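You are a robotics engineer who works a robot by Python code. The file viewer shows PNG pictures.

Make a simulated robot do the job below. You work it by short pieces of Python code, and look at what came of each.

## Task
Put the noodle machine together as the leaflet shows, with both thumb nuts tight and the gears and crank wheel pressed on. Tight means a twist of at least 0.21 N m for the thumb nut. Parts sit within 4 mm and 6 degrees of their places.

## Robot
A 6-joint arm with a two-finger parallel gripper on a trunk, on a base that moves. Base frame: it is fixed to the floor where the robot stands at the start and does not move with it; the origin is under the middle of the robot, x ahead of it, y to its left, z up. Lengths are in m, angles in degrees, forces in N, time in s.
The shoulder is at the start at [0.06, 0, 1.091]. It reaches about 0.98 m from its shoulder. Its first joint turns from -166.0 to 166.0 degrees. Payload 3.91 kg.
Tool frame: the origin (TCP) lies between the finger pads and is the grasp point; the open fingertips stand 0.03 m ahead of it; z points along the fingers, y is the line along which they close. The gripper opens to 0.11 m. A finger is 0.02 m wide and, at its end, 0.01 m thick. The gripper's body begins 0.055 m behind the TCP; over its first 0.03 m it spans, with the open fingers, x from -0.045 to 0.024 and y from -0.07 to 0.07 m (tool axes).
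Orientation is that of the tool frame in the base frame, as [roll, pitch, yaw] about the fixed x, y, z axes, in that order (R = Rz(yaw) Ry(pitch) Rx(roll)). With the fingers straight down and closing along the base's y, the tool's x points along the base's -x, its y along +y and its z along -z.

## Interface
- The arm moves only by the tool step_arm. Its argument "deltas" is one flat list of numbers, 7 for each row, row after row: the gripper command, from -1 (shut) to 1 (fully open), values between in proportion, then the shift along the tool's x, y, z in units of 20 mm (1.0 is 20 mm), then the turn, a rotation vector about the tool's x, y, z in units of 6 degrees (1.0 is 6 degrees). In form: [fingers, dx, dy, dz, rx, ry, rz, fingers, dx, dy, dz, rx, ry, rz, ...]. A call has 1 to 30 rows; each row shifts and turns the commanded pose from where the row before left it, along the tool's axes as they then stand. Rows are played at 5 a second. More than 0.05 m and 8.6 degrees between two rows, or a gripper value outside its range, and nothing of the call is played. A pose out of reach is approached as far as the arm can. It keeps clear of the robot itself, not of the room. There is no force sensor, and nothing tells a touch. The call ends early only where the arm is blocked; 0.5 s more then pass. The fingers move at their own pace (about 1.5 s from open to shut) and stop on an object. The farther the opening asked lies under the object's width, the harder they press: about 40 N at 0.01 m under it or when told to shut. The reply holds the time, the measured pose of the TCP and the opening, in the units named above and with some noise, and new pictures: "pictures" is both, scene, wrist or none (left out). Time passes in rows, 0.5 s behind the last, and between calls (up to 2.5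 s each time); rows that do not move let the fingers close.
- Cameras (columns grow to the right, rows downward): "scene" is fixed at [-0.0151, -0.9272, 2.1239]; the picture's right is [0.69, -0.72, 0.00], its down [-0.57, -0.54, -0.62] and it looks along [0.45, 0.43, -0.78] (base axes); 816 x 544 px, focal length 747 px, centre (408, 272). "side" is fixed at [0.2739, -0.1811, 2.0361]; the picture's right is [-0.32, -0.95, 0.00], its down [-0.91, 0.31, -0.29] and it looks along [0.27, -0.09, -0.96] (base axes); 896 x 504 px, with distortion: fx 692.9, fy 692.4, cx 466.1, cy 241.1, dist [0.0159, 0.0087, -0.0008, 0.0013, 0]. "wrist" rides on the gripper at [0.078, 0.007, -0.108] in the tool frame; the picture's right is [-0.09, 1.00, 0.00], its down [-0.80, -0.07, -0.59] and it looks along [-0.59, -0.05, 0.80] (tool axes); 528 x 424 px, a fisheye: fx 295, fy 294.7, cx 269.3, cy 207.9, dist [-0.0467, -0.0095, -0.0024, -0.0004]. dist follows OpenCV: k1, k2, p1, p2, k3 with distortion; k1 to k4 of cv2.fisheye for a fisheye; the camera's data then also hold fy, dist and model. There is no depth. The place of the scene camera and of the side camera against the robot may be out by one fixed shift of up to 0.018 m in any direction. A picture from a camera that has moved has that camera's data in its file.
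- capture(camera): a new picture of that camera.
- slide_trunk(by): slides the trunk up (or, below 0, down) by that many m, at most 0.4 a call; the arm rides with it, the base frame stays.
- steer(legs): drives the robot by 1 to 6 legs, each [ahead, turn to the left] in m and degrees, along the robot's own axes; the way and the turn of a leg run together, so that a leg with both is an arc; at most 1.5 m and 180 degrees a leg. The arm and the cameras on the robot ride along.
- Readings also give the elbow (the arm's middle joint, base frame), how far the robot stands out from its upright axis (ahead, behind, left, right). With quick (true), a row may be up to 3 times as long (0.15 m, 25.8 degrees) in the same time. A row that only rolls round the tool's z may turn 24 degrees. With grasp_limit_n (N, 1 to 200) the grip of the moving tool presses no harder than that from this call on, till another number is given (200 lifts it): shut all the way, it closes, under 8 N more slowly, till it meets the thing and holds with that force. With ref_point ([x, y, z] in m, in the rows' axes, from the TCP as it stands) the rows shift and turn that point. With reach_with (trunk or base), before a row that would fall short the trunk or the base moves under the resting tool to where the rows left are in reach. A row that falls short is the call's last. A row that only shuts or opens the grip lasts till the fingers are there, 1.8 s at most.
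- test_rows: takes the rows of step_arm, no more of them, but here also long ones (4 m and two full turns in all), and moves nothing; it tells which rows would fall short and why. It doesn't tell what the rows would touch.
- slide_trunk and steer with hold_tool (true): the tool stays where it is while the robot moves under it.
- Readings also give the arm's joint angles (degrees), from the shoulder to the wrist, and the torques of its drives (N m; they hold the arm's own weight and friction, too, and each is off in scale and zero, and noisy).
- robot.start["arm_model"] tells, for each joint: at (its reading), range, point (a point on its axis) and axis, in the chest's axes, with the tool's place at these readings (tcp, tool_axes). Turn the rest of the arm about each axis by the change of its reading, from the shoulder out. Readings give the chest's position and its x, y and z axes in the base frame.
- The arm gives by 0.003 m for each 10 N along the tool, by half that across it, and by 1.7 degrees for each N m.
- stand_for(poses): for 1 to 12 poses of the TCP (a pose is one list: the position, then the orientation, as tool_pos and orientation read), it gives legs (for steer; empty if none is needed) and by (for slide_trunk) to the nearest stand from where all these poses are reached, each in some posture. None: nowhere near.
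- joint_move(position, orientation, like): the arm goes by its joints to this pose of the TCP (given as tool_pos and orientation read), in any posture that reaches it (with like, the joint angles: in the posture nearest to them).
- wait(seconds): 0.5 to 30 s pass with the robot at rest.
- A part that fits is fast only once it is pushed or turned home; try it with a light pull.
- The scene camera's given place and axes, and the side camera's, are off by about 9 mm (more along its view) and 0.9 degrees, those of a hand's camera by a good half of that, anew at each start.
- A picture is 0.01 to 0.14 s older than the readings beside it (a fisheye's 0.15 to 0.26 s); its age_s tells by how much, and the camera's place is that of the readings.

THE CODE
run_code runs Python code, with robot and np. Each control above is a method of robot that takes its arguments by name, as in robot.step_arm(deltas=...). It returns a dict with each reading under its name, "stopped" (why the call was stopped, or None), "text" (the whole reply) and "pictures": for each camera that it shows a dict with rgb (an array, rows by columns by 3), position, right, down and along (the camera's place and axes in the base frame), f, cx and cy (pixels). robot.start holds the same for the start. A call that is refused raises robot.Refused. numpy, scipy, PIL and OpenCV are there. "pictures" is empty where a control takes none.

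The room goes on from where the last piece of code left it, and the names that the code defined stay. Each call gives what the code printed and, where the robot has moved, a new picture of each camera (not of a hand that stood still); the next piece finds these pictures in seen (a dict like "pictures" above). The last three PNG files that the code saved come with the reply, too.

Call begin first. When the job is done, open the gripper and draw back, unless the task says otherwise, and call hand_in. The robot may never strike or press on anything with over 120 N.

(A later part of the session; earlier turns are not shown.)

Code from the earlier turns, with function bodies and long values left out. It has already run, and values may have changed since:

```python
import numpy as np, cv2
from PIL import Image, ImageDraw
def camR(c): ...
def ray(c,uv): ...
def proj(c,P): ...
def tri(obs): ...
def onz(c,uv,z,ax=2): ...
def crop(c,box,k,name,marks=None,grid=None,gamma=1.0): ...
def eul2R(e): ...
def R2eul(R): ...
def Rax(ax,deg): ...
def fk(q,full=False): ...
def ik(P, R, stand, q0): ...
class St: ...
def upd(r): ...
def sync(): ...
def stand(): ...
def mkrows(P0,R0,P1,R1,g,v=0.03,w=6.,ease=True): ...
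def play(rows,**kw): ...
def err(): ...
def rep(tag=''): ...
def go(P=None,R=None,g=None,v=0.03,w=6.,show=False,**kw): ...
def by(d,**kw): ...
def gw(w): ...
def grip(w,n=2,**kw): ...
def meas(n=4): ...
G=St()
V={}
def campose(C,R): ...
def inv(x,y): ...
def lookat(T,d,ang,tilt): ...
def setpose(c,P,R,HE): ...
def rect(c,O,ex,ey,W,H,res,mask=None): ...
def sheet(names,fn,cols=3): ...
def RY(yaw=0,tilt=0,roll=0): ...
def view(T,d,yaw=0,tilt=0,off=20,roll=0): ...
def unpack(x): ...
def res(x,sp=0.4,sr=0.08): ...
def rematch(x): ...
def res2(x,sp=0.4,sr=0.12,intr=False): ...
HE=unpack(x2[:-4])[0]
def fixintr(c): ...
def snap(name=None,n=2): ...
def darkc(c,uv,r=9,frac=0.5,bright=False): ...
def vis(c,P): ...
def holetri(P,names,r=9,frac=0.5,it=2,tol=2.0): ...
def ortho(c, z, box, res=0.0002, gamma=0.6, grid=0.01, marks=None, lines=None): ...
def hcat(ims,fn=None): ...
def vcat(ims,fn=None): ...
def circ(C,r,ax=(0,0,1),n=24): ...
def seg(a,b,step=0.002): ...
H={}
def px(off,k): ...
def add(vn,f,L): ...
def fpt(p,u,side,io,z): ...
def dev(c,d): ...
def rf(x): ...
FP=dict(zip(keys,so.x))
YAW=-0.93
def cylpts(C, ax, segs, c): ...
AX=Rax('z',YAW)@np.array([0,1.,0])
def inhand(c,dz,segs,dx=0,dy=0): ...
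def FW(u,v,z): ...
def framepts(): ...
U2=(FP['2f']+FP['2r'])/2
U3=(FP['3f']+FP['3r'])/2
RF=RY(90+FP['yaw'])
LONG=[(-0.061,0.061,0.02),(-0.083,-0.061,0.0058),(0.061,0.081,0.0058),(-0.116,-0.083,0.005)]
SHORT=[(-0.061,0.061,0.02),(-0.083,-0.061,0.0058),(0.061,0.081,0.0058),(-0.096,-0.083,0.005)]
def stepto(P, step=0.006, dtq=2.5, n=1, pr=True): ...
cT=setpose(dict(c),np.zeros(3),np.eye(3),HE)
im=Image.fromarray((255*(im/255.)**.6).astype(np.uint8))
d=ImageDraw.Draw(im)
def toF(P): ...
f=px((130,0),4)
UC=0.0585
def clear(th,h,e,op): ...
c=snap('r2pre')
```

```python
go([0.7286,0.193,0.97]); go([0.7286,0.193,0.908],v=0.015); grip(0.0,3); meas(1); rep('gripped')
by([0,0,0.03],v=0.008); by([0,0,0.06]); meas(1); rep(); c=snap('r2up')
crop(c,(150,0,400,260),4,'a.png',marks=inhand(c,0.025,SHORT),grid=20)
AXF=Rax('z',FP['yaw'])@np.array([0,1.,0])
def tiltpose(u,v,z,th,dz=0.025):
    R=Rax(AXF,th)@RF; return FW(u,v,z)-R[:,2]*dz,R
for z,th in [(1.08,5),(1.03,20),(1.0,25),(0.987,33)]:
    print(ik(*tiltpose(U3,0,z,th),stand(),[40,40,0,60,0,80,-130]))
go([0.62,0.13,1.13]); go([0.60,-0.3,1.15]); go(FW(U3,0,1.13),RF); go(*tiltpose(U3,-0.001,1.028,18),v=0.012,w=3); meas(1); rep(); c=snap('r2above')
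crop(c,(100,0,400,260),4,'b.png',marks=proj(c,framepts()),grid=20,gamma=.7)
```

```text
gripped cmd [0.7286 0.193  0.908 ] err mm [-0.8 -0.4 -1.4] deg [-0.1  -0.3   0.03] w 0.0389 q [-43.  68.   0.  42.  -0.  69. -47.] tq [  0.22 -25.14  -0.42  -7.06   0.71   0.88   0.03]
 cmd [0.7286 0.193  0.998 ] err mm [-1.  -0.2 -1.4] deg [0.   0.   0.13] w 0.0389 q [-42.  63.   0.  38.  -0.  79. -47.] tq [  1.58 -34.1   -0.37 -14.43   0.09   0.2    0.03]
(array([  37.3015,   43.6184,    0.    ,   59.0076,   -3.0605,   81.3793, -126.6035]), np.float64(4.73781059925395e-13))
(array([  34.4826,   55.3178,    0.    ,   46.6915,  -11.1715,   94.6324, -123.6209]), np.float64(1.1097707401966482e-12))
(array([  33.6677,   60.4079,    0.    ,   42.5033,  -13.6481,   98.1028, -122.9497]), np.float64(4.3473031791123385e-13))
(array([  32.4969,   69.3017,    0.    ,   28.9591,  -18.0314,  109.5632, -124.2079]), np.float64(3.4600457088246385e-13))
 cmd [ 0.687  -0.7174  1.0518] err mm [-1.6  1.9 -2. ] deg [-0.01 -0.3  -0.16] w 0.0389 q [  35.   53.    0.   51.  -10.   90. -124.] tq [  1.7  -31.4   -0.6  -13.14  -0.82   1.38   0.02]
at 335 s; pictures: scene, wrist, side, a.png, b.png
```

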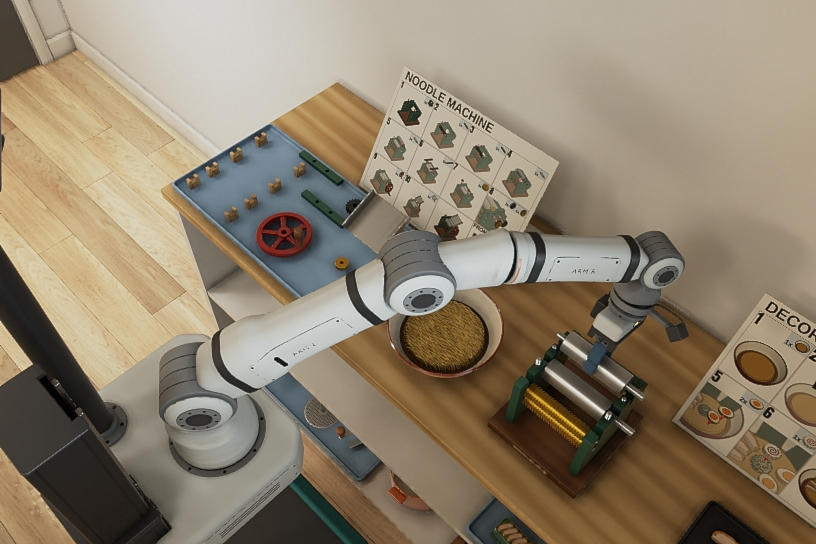

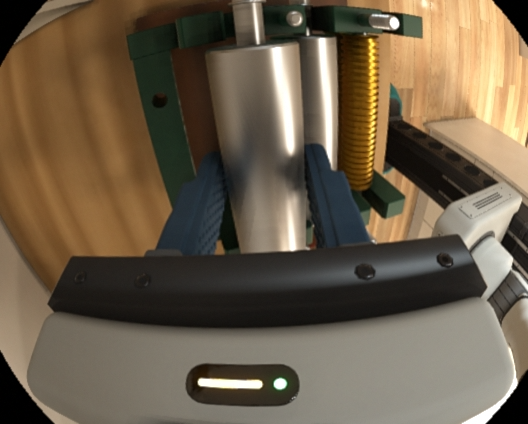

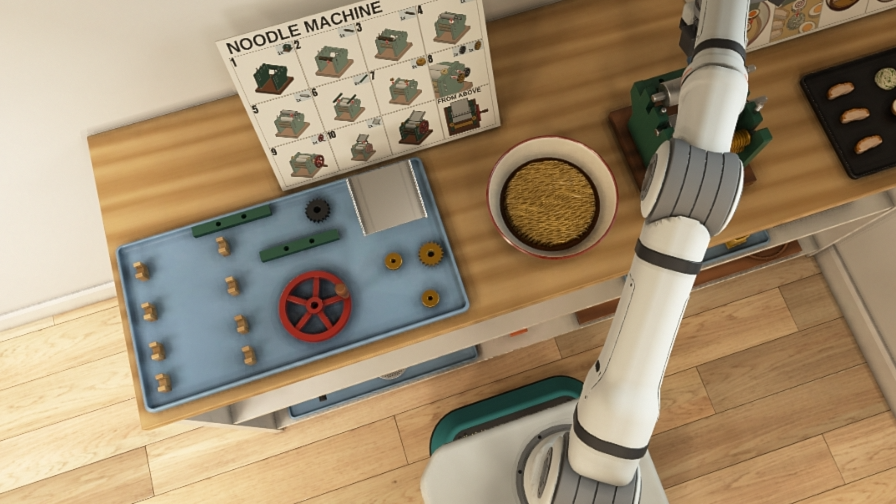

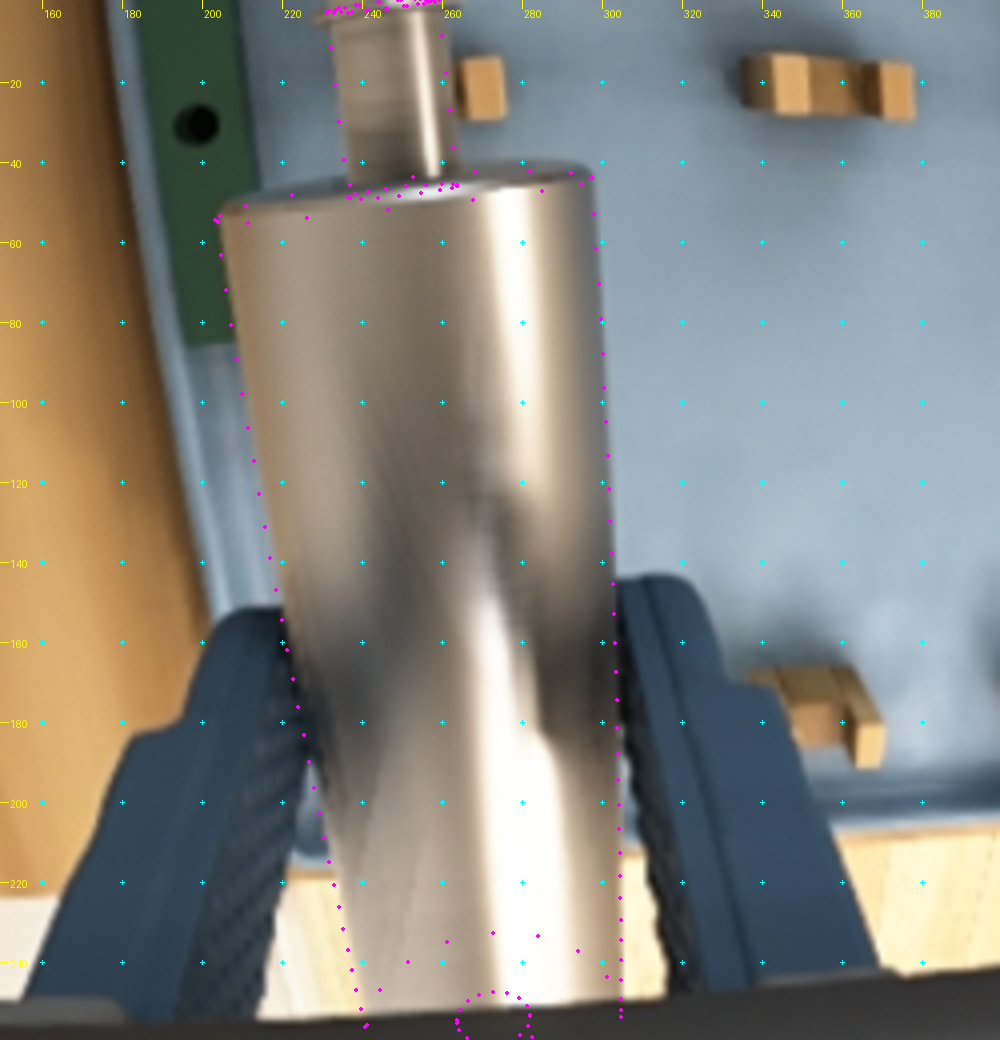

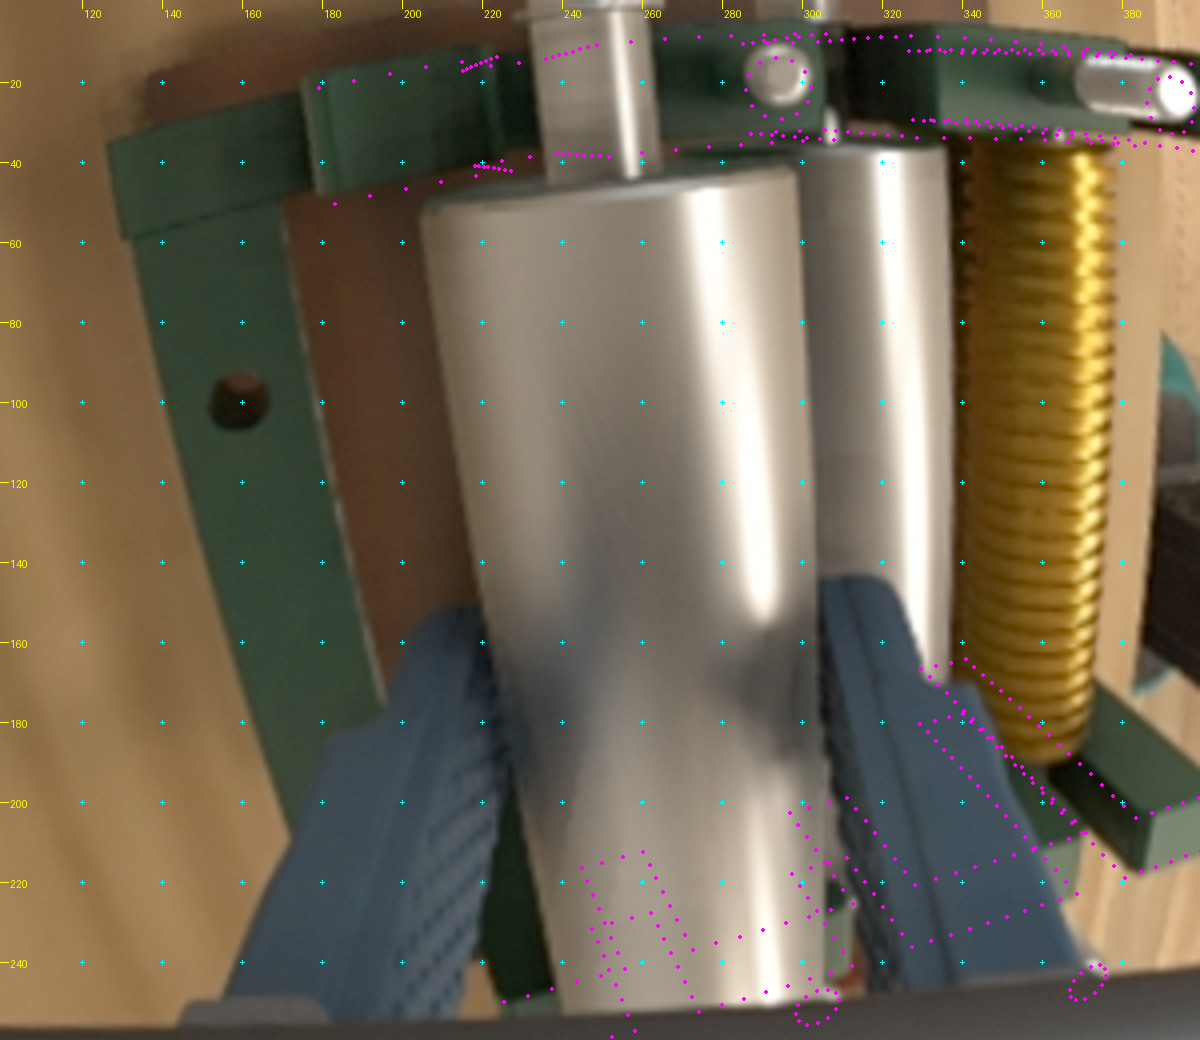

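```python
def pr(): 
    e,a=err(); print(G.P.round(4),'e',e.round(1),'a',a.round(1),'tq',G.tq[[0,1,3,4,5,6]].round(2),'w',G.w)
for z,th in [(1.024,19),(1.018,20),(1.012,22),(1.006,25),(1.000,28),(0.995,31)]:
    go(*tiltpose(U3+0.0004,-0.0025,z,th),v=0.003,w=1.5); meas(1); pr()
    if G.tq[1]>-28: print('contact'); break
c=snap('r2in'); crop(c,(100,0,400,260),4,'b.png',marks=proj(c,framepts()),grid=20,gamma=.7)
```

```text
[ 0.6878 -0.7189  1.0476] e [-1.4  0.8  0.4] a [ 0.1 -0.  -0.1] tq [  1.68 -31.6  -12.99  -0.88   1.45   0.07] w 0.0389
[ 0.6882 -0.7189  1.0415] e [-1.   1.4 -0.8] a [ 0.1 -0.3 -0.2] tq [  1.47 -31.63 -12.75  -0.89   1.46   0.07] w 0.0389
[ 0.6891 -0.7189  1.0352] e [-2.4  0.6 -1.2] a [-0.1 -0.1 -0.1] tq [  1.48 -31.71 -12.78  -1.01   1.6    0.05] w 0.0389
[ 0.6903 -0.719   1.0287] e [-1.5  0.3 -0.6] a [0.1 0.2 0.1] tq [  1.46 -32.21 -12.58  -1.11   1.74   0.06] w 0.0389
[ 0.6914 -0.719   1.0221] e [-0.5 -0.1 -0.6] a [-0.1  0.   0. ] tq [  1.67 -32.58 -12.43  -1.18   1.98   0.06] w 0.0389
[ 0.6926 -0.719   1.0164] e [-2.6  0.1 -1.3] a [ 0.1 -0.2  0.1] tq [  1.88 -33.48 -12.48  -1.48   1.97   0.06] w 0.0389
at 345 s; pictures: scene, wrist, side, b.png
```

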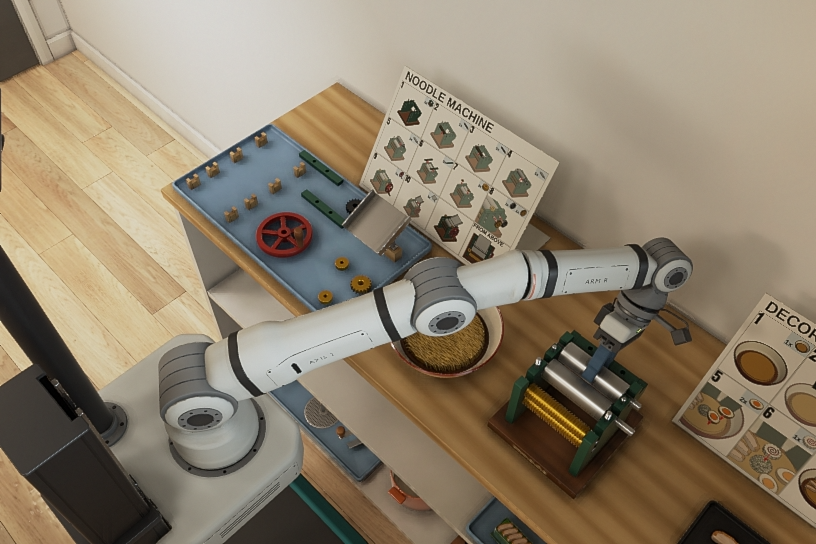

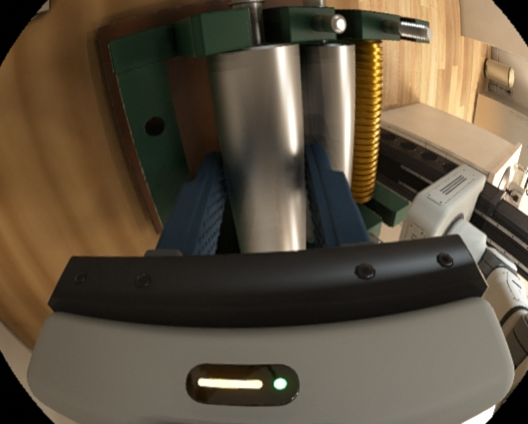

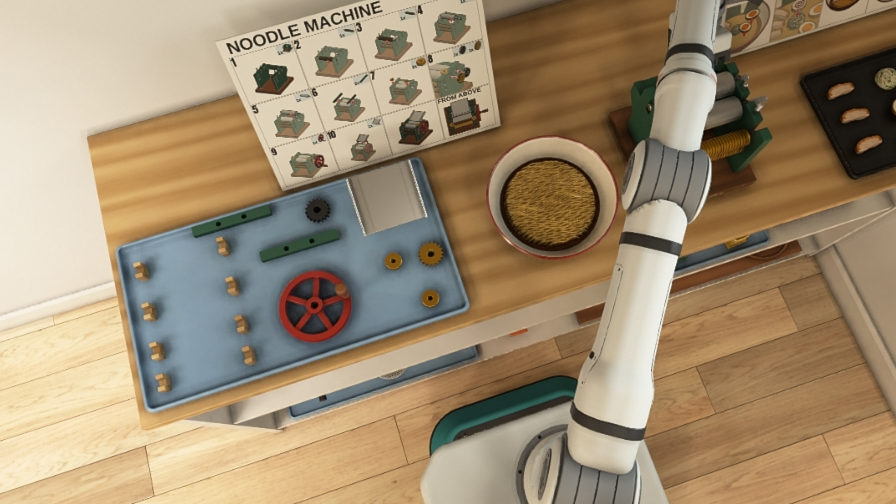

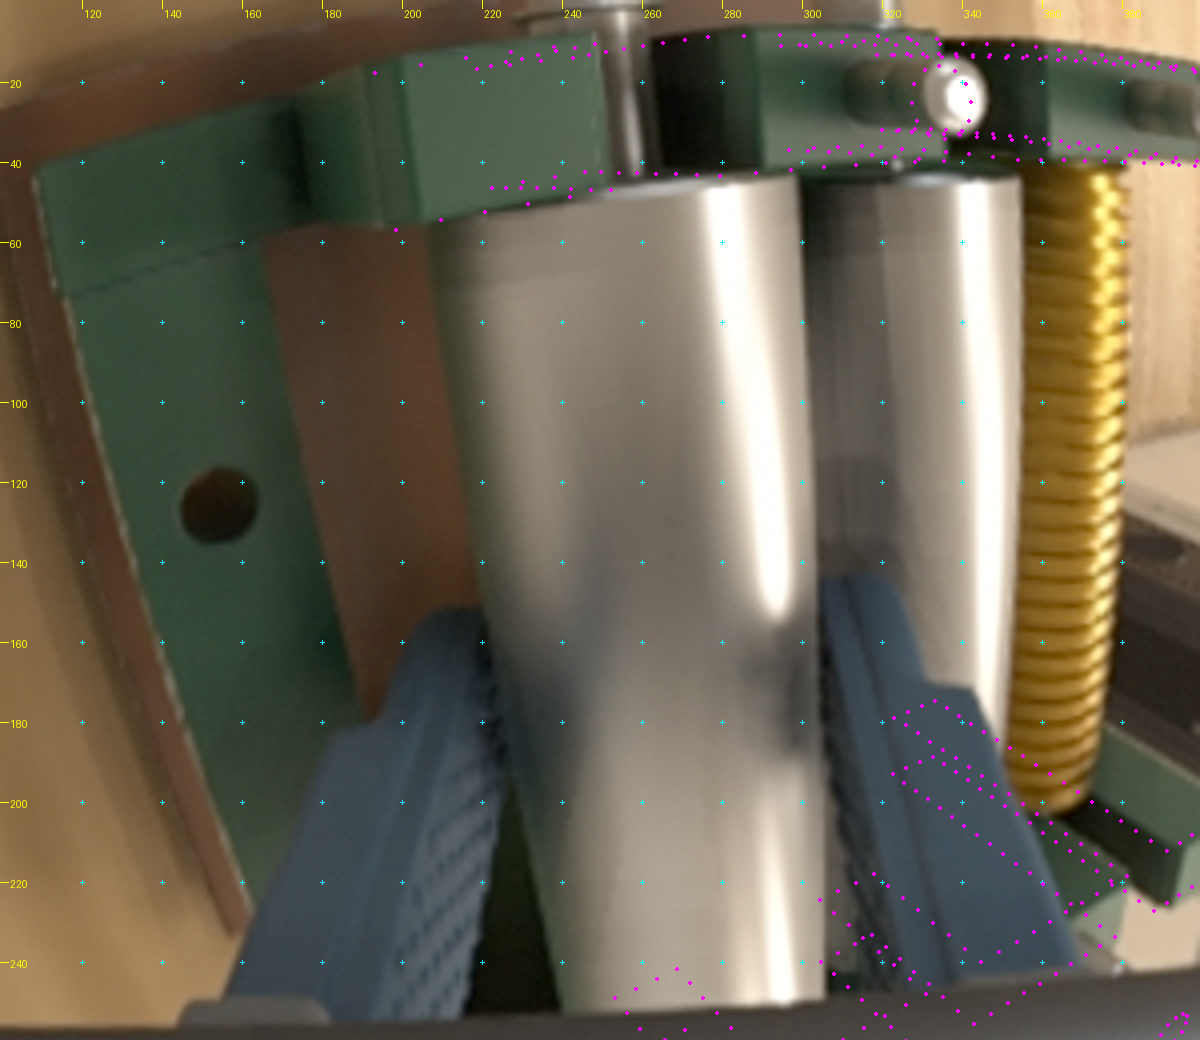

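```python
for z,th in [(0.992,33),(0.990,33),(0.988,33),(0.9865,33),(0.985,33),(0.9835,33)]:
    go(*tiltpose(U3+0.0004,-0.0015,z,th),v=0.002,w=1.5); meas(1); pr()
    if G.tq[1]>-31.5: print('contact',z); break
c=snap('r2down'); crop(c,(100,0,400,260),4,'b.png',marks=proj(c,framepts()),grid=20,gamma=.7)
```

```text
[ 0.6933 -0.718   1.013 ] e [-1.6  1.2 -0.2] a [-0.2 -0.2  0.1] tq [  1.2  -33.38 -12.89  -1.25   2.23   0.09] w 0.0389
[ 0.6933 -0.718   1.011 ] e [-1.3  1.4 -1.2] a [-0.2 -0.3  0.1] tq [  1.38 -33.27 -12.1   -1.4    2.09   0.03] w 0.0389
[ 0.6933 -0.718   1.009 ] e [-0.7  0.7 -0.8] a [0.  0.3 0.2] tq [  1.06 -32.59 -12.47  -1.24   2.11   0.05] w 0.0389
[ 0.6933 -0.718   1.0075] e [-0.9  1.  -1.1] a [0.  0.4 0.2] tq [  1.48 -32.09 -11.85  -1.23   2.63   0.06] w 0.0389
[ 0.6933 -0.718   1.006 ] e [-1.   1.1  0.4] a [0.  0.4 0.3] tq [  1.31 -31.   -10.66  -0.91   2.7    0.12] w 0.0389
contact 0.985
at 351 s; pictures: scene, wrist, side, b.png
```

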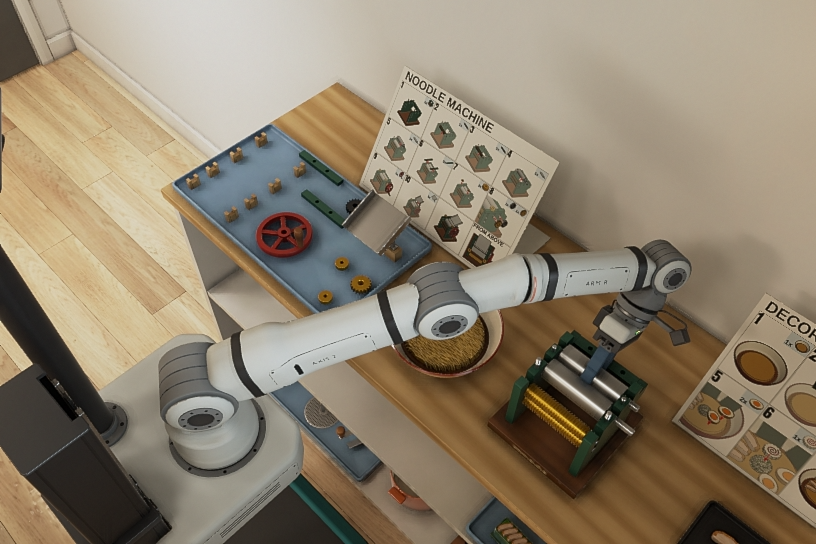

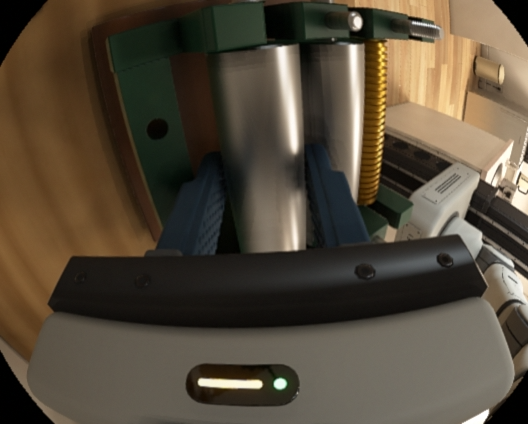

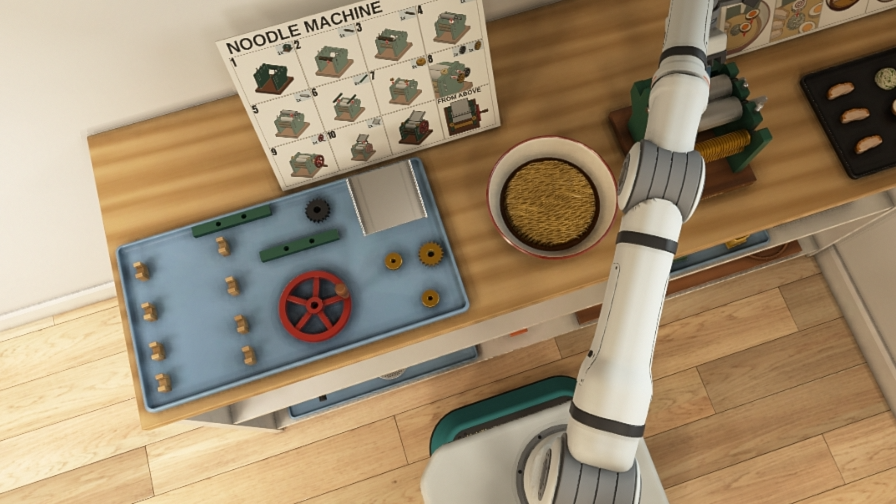

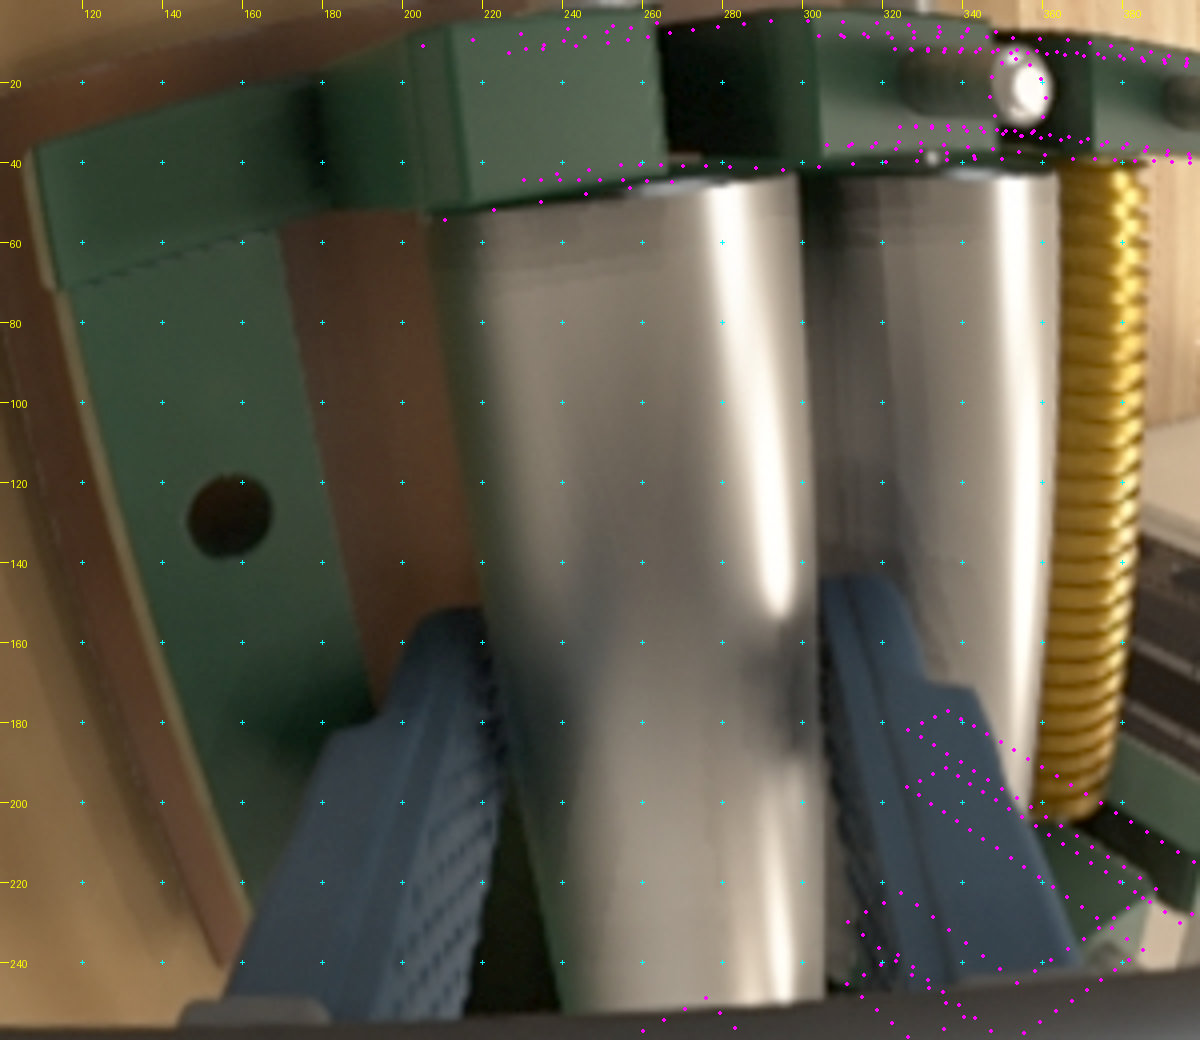

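```python
path=[(0.9865,33,0.025),(0.9865,32,0.031),(0.9865,30,0.038),(0.9865,26,0.048),(0.9865,18,0.065),(0.9865,0,0.10)]
q=G.q
for z,th,dz in path:
    q,e=ik(*tiltpose(U3+0.0004,-0.0015,z,th,dz),stand(),q); print(q.round(),round(e,1))
go(*tiltpose(U3+0.0004,-0.0015,*path[0]),v=0.002); grip(0.0435,4); meas(1); pr()
for p in path[1:]:
    go(*tiltpose(U3+0.0004,-0.0015,*p),v=0.004,w=2); pr()
go(FW(U3-0.02,0,1.10),g=gw(0.07)); meas(1); c=snap('r2done')
crop(c,(130,0,430,260),4,'a.png',marks=proj(c,np.r_[cylpts(FW(U3,0,0.984),AX,SHORT,c),cylpts(FW(U2,0,0.984),AX,LONG,c)]),grid=20,gamma=.7)
```

```text
[  33.   70.    0.   28.  -18.  110. -124.] 0.0
[  33.   70.    0.   27.  -18.  110. -124.] 0.0
[  33.   68.    0.   29.  -16.  108. -124.] 0.0
[  33.   64.    0.   34.  -14.  103. -124.] 0.0
[  34.   57.    0.   45.  -10.   94. -124.] 0.0
[  38.   42.    0.   66.   -0.   73. -128.] 0.0
[ 0.6933 -0.718   1.0075] e [-2.4  1.5 -0.2] a [-0.1  0.2 -0.1] tq [  2.2  -25.22  -7.19  -0.37   1.22   0.11] w 0.043
[ 0.6961 -0.7181  1.0128] e [-1.7  1.3 -1.2] a [ 0.  -0.  -0.1] tq [  1.97 -26.16  -8.63  -0.36   0.83   0.  ] w 0.0428
[ 0.6987 -0.7181  1.0194] e [-1.1 -0.2 -0.4] a [ 0.1 -0.  -0.2] tq [  1.55 -25.43  -8.88  -0.29   0.84   0.02] w 0.0428
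[ 0.7007 -0.7181  1.0296] e [-1.7  0.3  0.3] a [-0. -0.  0.] tq [  1.49 -25.43  -8.82  -0.18   0.68   0.07] w 0.0428
[ 0.6998 -0.7181  1.0483] e [-1.1  1.  -1.7] a [ 0.1  0.3 -0.1] tq [  1.68 -24.17  -8.94  -0.28   0.58  -0.05] w 0.0428
[ 0.6797 -0.7178  1.0865] e [-2.  -0.5 -0.4] a [-0.1  0.2 -0.1] tq [  1.65 -21.35  -8.86   0.16   0.15   0.03] w 0.0428
at 363 s; pictures: scene, wrist, side, a.png
```

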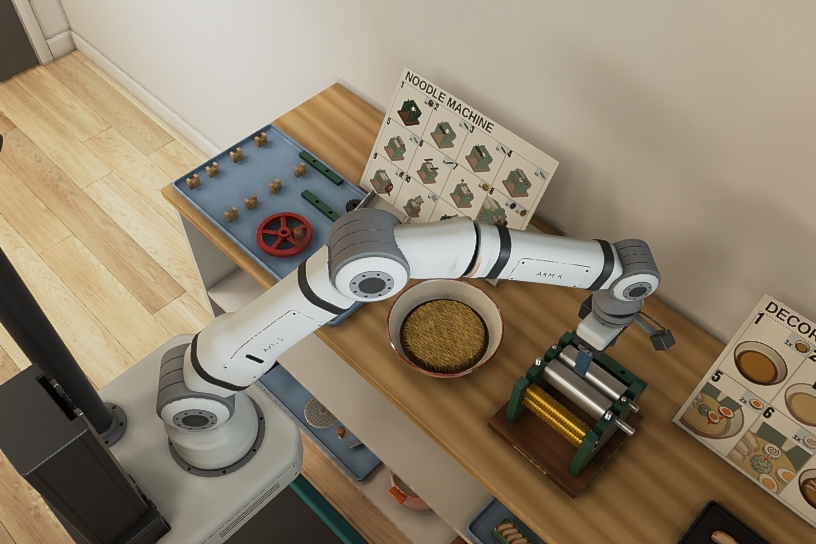

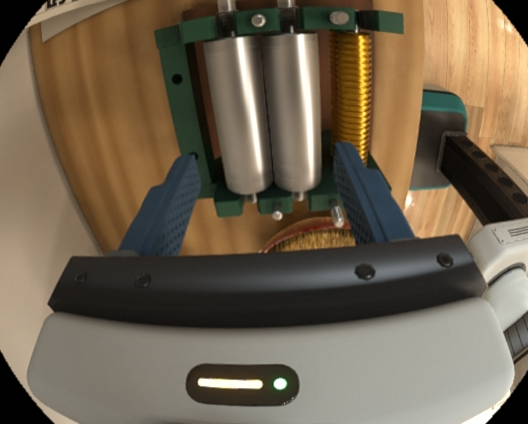

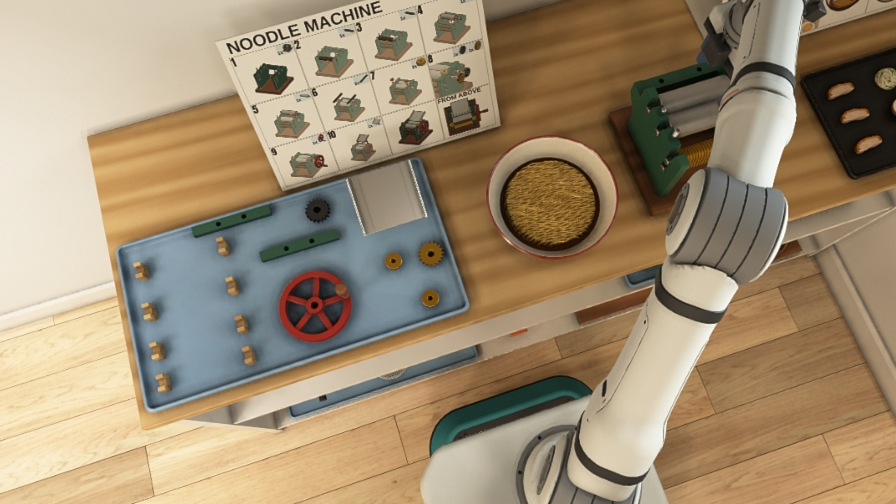

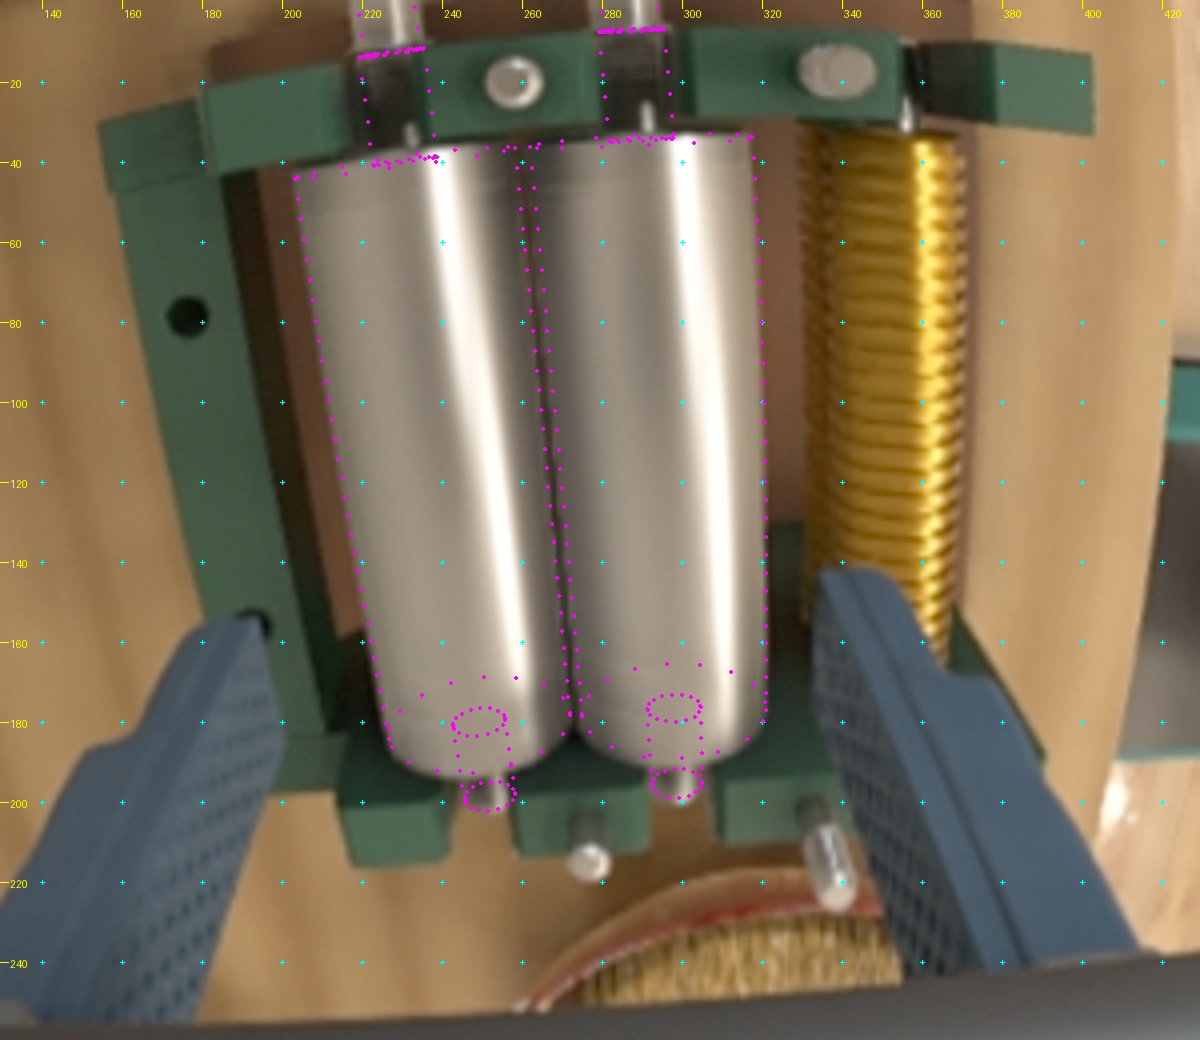

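```python
go([0.62,-0.6,1.15]); go([0.62,-0.05,1.13],RY(90+YAW),g=1.0)
go([0.687,-0.005,1.06]); go([0.687,0.0,0.99]); meas(1); snap('b0')
go([0.74,0.09,0.99]); meas(1); snap('b1')
go([0.775,0.10,0.97]); meas(1); snap('b2')
go([0.76,0.10,0.98],RY(0),w=8); meas(1); snap('b3')
go([0.80,0.10,0.98],RY(0)); meas(1); snap('b4'); rep()
BN=['b0','b1','b2','b3','b4']
for n in ['b1a','b1b','b2a','b2b']: print(n,*holetri(H[n],BN,r=11))
sheet(BN,'a.png')
crop(V['b2'],(190,0,350,240),5,'b.png',grid=10,gamma=.7)
crop(V['b4'],(120,30,400,170),5,'c.png',grid=10,gamma=.7)
```

```text
cmd [0.8  0.1  0.98] err mm [-2.4  0.6  0.8] deg [-0.  -0.   0.2] w 0.1101 q [-34.  64.   0.  38.  -0.  77.  32.] tq [  1.71 -26.06  -0.49  -8.64   0.15   0.07   0.  ]
b1a [ 0.6882 -0.0286  0.8693] {'b0': (0.4, 0.0), 'b3': (-0.3, 0.4), 'b4': (0.3, -0.0)}
b1b [0.6895 0.0177 0.8687] {'b0': (0.0, -0.1), 'b1': (0.4, 0.1), 'b3': (0.1, 0.3)}
b2a [0.7725 0.0738 0.87  ] {'b0': (0.1, 0.1), 'b1': (0.3, -0.3), 'b2': (-0.0, -0.2), 'b3': (-0.3, 0.4), 'b4': (0.6, 0.0)}
b2b [0.7734 0.1198 0.8702] {'b0': (-0.1, 0.2), 'b1': (0.4, -0.4), 'b2': (-0.0, -0.3), 'b3': (-0.1, 0.3), 'b4': (0.6, -0.0)}
at 382 s; pictures: scene, wrist, side, a.png, b.png, c.png
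```

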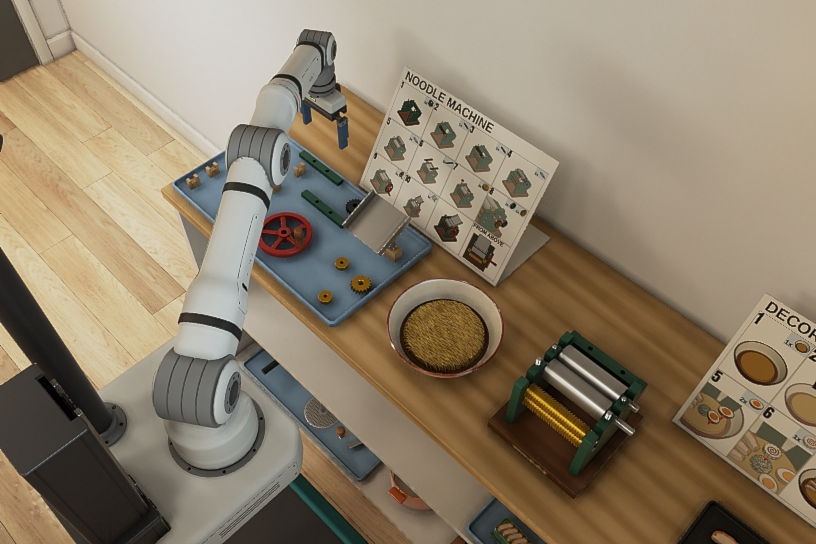

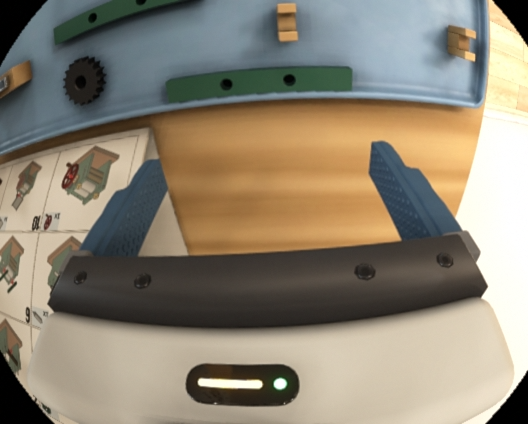

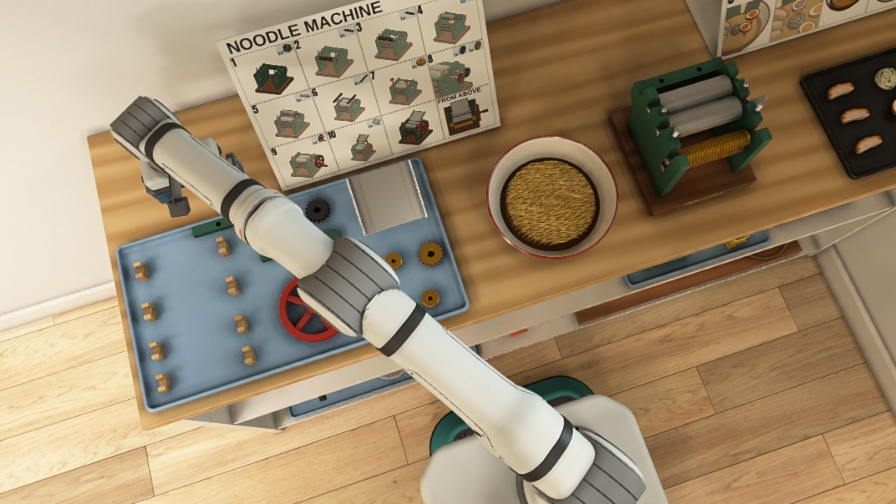

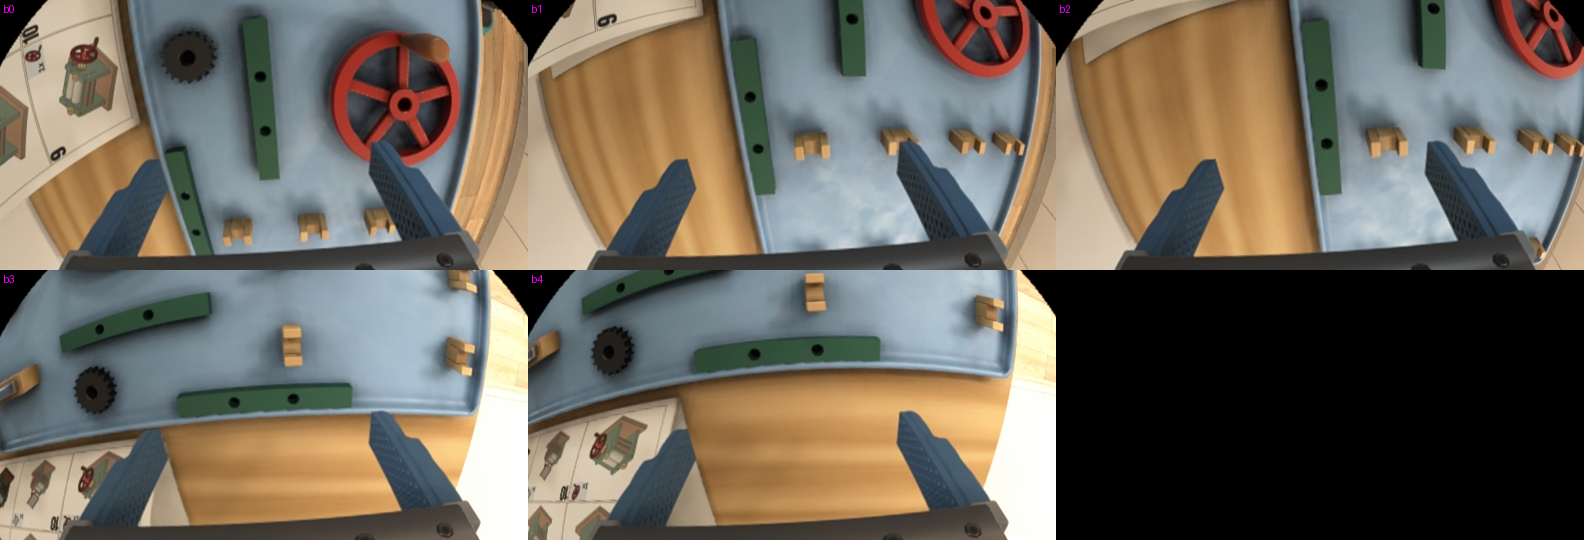

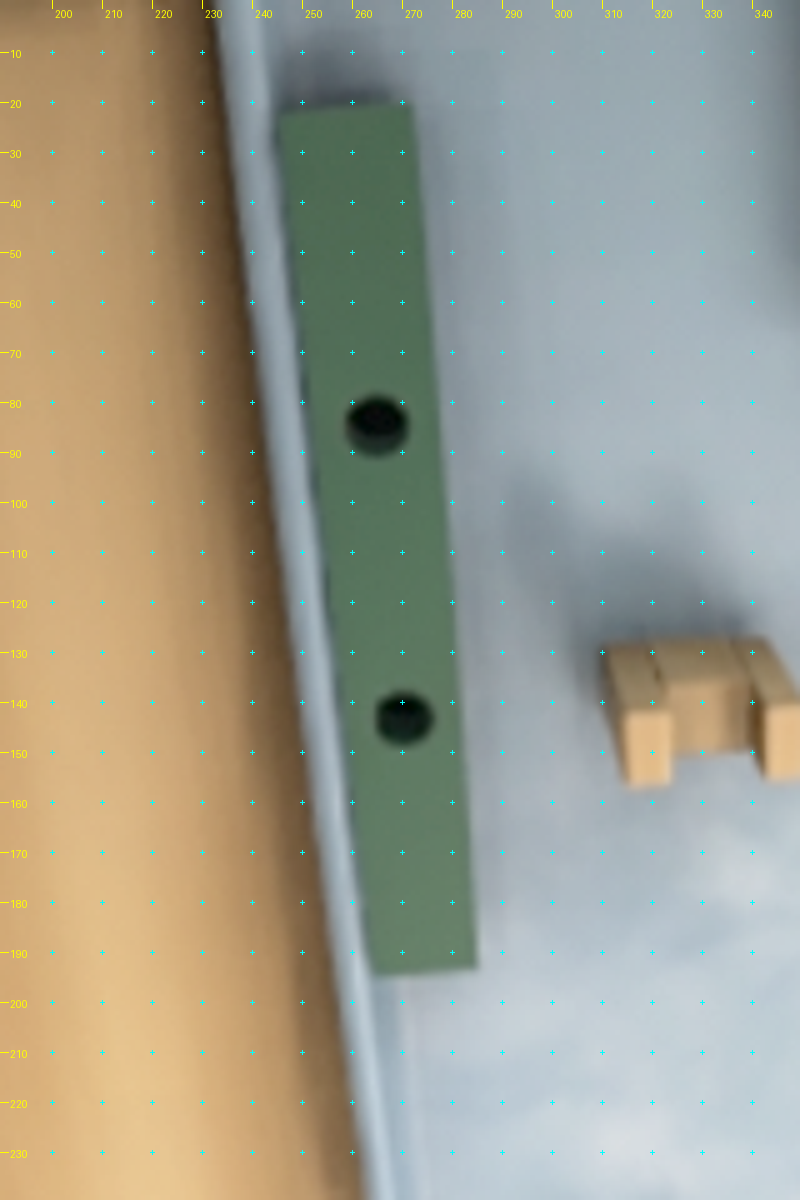

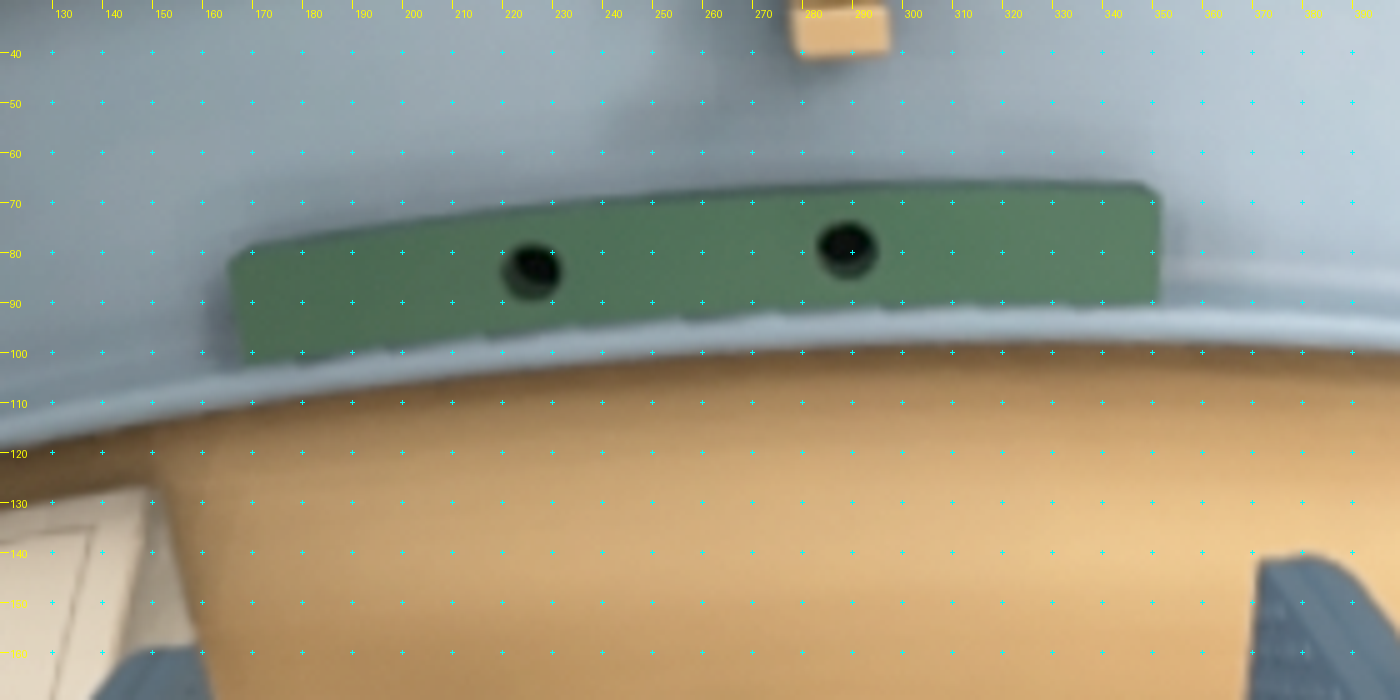

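```python
go([0.74,0.06,1.02],RY(45),w=8); go([0.6889,-0.0055,1.0],RY(90-1.3),g=gw(0.036),w=8); go([0.6889,-0.0055,0.93],v=0.015); meas(1); c=snap('b1pre')
def barpts(C,R,L=0.139,Wd=0.018):
    # top face centre C, R columns: long axis, cross axis
    a,b=R; C=np.array(C); cs=[C+sa*a*L/2+sb*b*Wd/2 for sa,sb in[(-1,-1),(1,-1),(1,1),(-1,1),(-1,-1)]]
    return np.concatenate([seg(p,q,0.004) for p,q in zip(cs[:-1],cs[1:])]+[circ(C+s_*a*0.023,0.0045,np.cross(a,b),12) for s_ in(-1,1)])
crop(c,(190,0,350,260),5,'a.png',marks=proj(c,barpts([0.6889,-0.0055,0.8695],(G.R[:,0],G.R[:,1]))),grid=20,gamma=.7)
for y in(-0.0286,0.0177): print(onz(c,darkc(c,proj(c,[0.6889,y,0.8695]),12),0.8695))
go([0.6889,-0.0055,0.897],v=0.008)
stepto([0.6889,-0.0055,0.886],0.001,dtq=1.2)
```

```text
[ 0.6883 -0.0286  0.8695]
[0.6894 0.0177 0.8695]
[ 0.6889 -0.0055  0.896 ] e [-1.6  0.1 -1.7] a [ 0.2 -0.1 -0. ] tq [  1.54 -21.    -6.73   0.11   0.21   0.05] w 0.0356
[ 0.6889 -0.0055  0.895 ] e [-1.3  0.9  0.3] a [ 0.2 -0.1 -0. ] tq [  1.78 -20.99  -6.72   0.15   0.16   0.04] w 0.0356
[ 0.6889 -0.0055  0.894 ] e [-3.  -0.4 -1.1] a [ 0.2 -0.1 -0. ] tq [  1.66 -20.89  -6.6    0.13   0.17   0.02] w 0.0356
[ 0.6889 -0.0055  0.893 ] e [-0.5 -0.6 -1.2] a [ 0.2 -0.1 -0. ] tq [  1.61 -21.03  -6.57   0.14   0.24   0.02] w 0.0356
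[ 0.6889 -0.0055  0.892 ] e [-0.5 -0.6 -0.2] a [ 0.2 -0.1 -0. ] tq [  1.44 -20.85  -6.88   0.13   0.22   0.02] w 0.0356
[ 0.6889 -0.0055  0.891 ] e [-1.9 -0.5 -1.9] a [ 0.2 -0.1 -0. ] tq [  1.63 -21.08  -6.68   0.13   0.2   -0.01] w 0.0356
[ 0.6889 -0.0055  0.89  ] e [-2.4 -0.6 -1.9] a [ 0.2 -0.1 -0. ] tq [  1.43 -21.09  -6.66   0.11   0.17   0.02] w 0.0356
[ 0.6889 -0.0055  0.889 ] e [-2.4 -0.6 -0.8] a [ 0.2 -0.1 -0. ] tq [  1.72 -20.72  -6.81   0.11   0.18   0.03] w 0.0356
[ 0.6889 -0.0055  0.888 ] e [-2.7 -0.8 -0.3] a [ 0.2 -0.1 -0. ] tq [  1.82 -19.42  -6.29   0.06   0.04   0.05] w 0.0356
contact
at 401 s; pictures: scene, wrist, side, a.png
```

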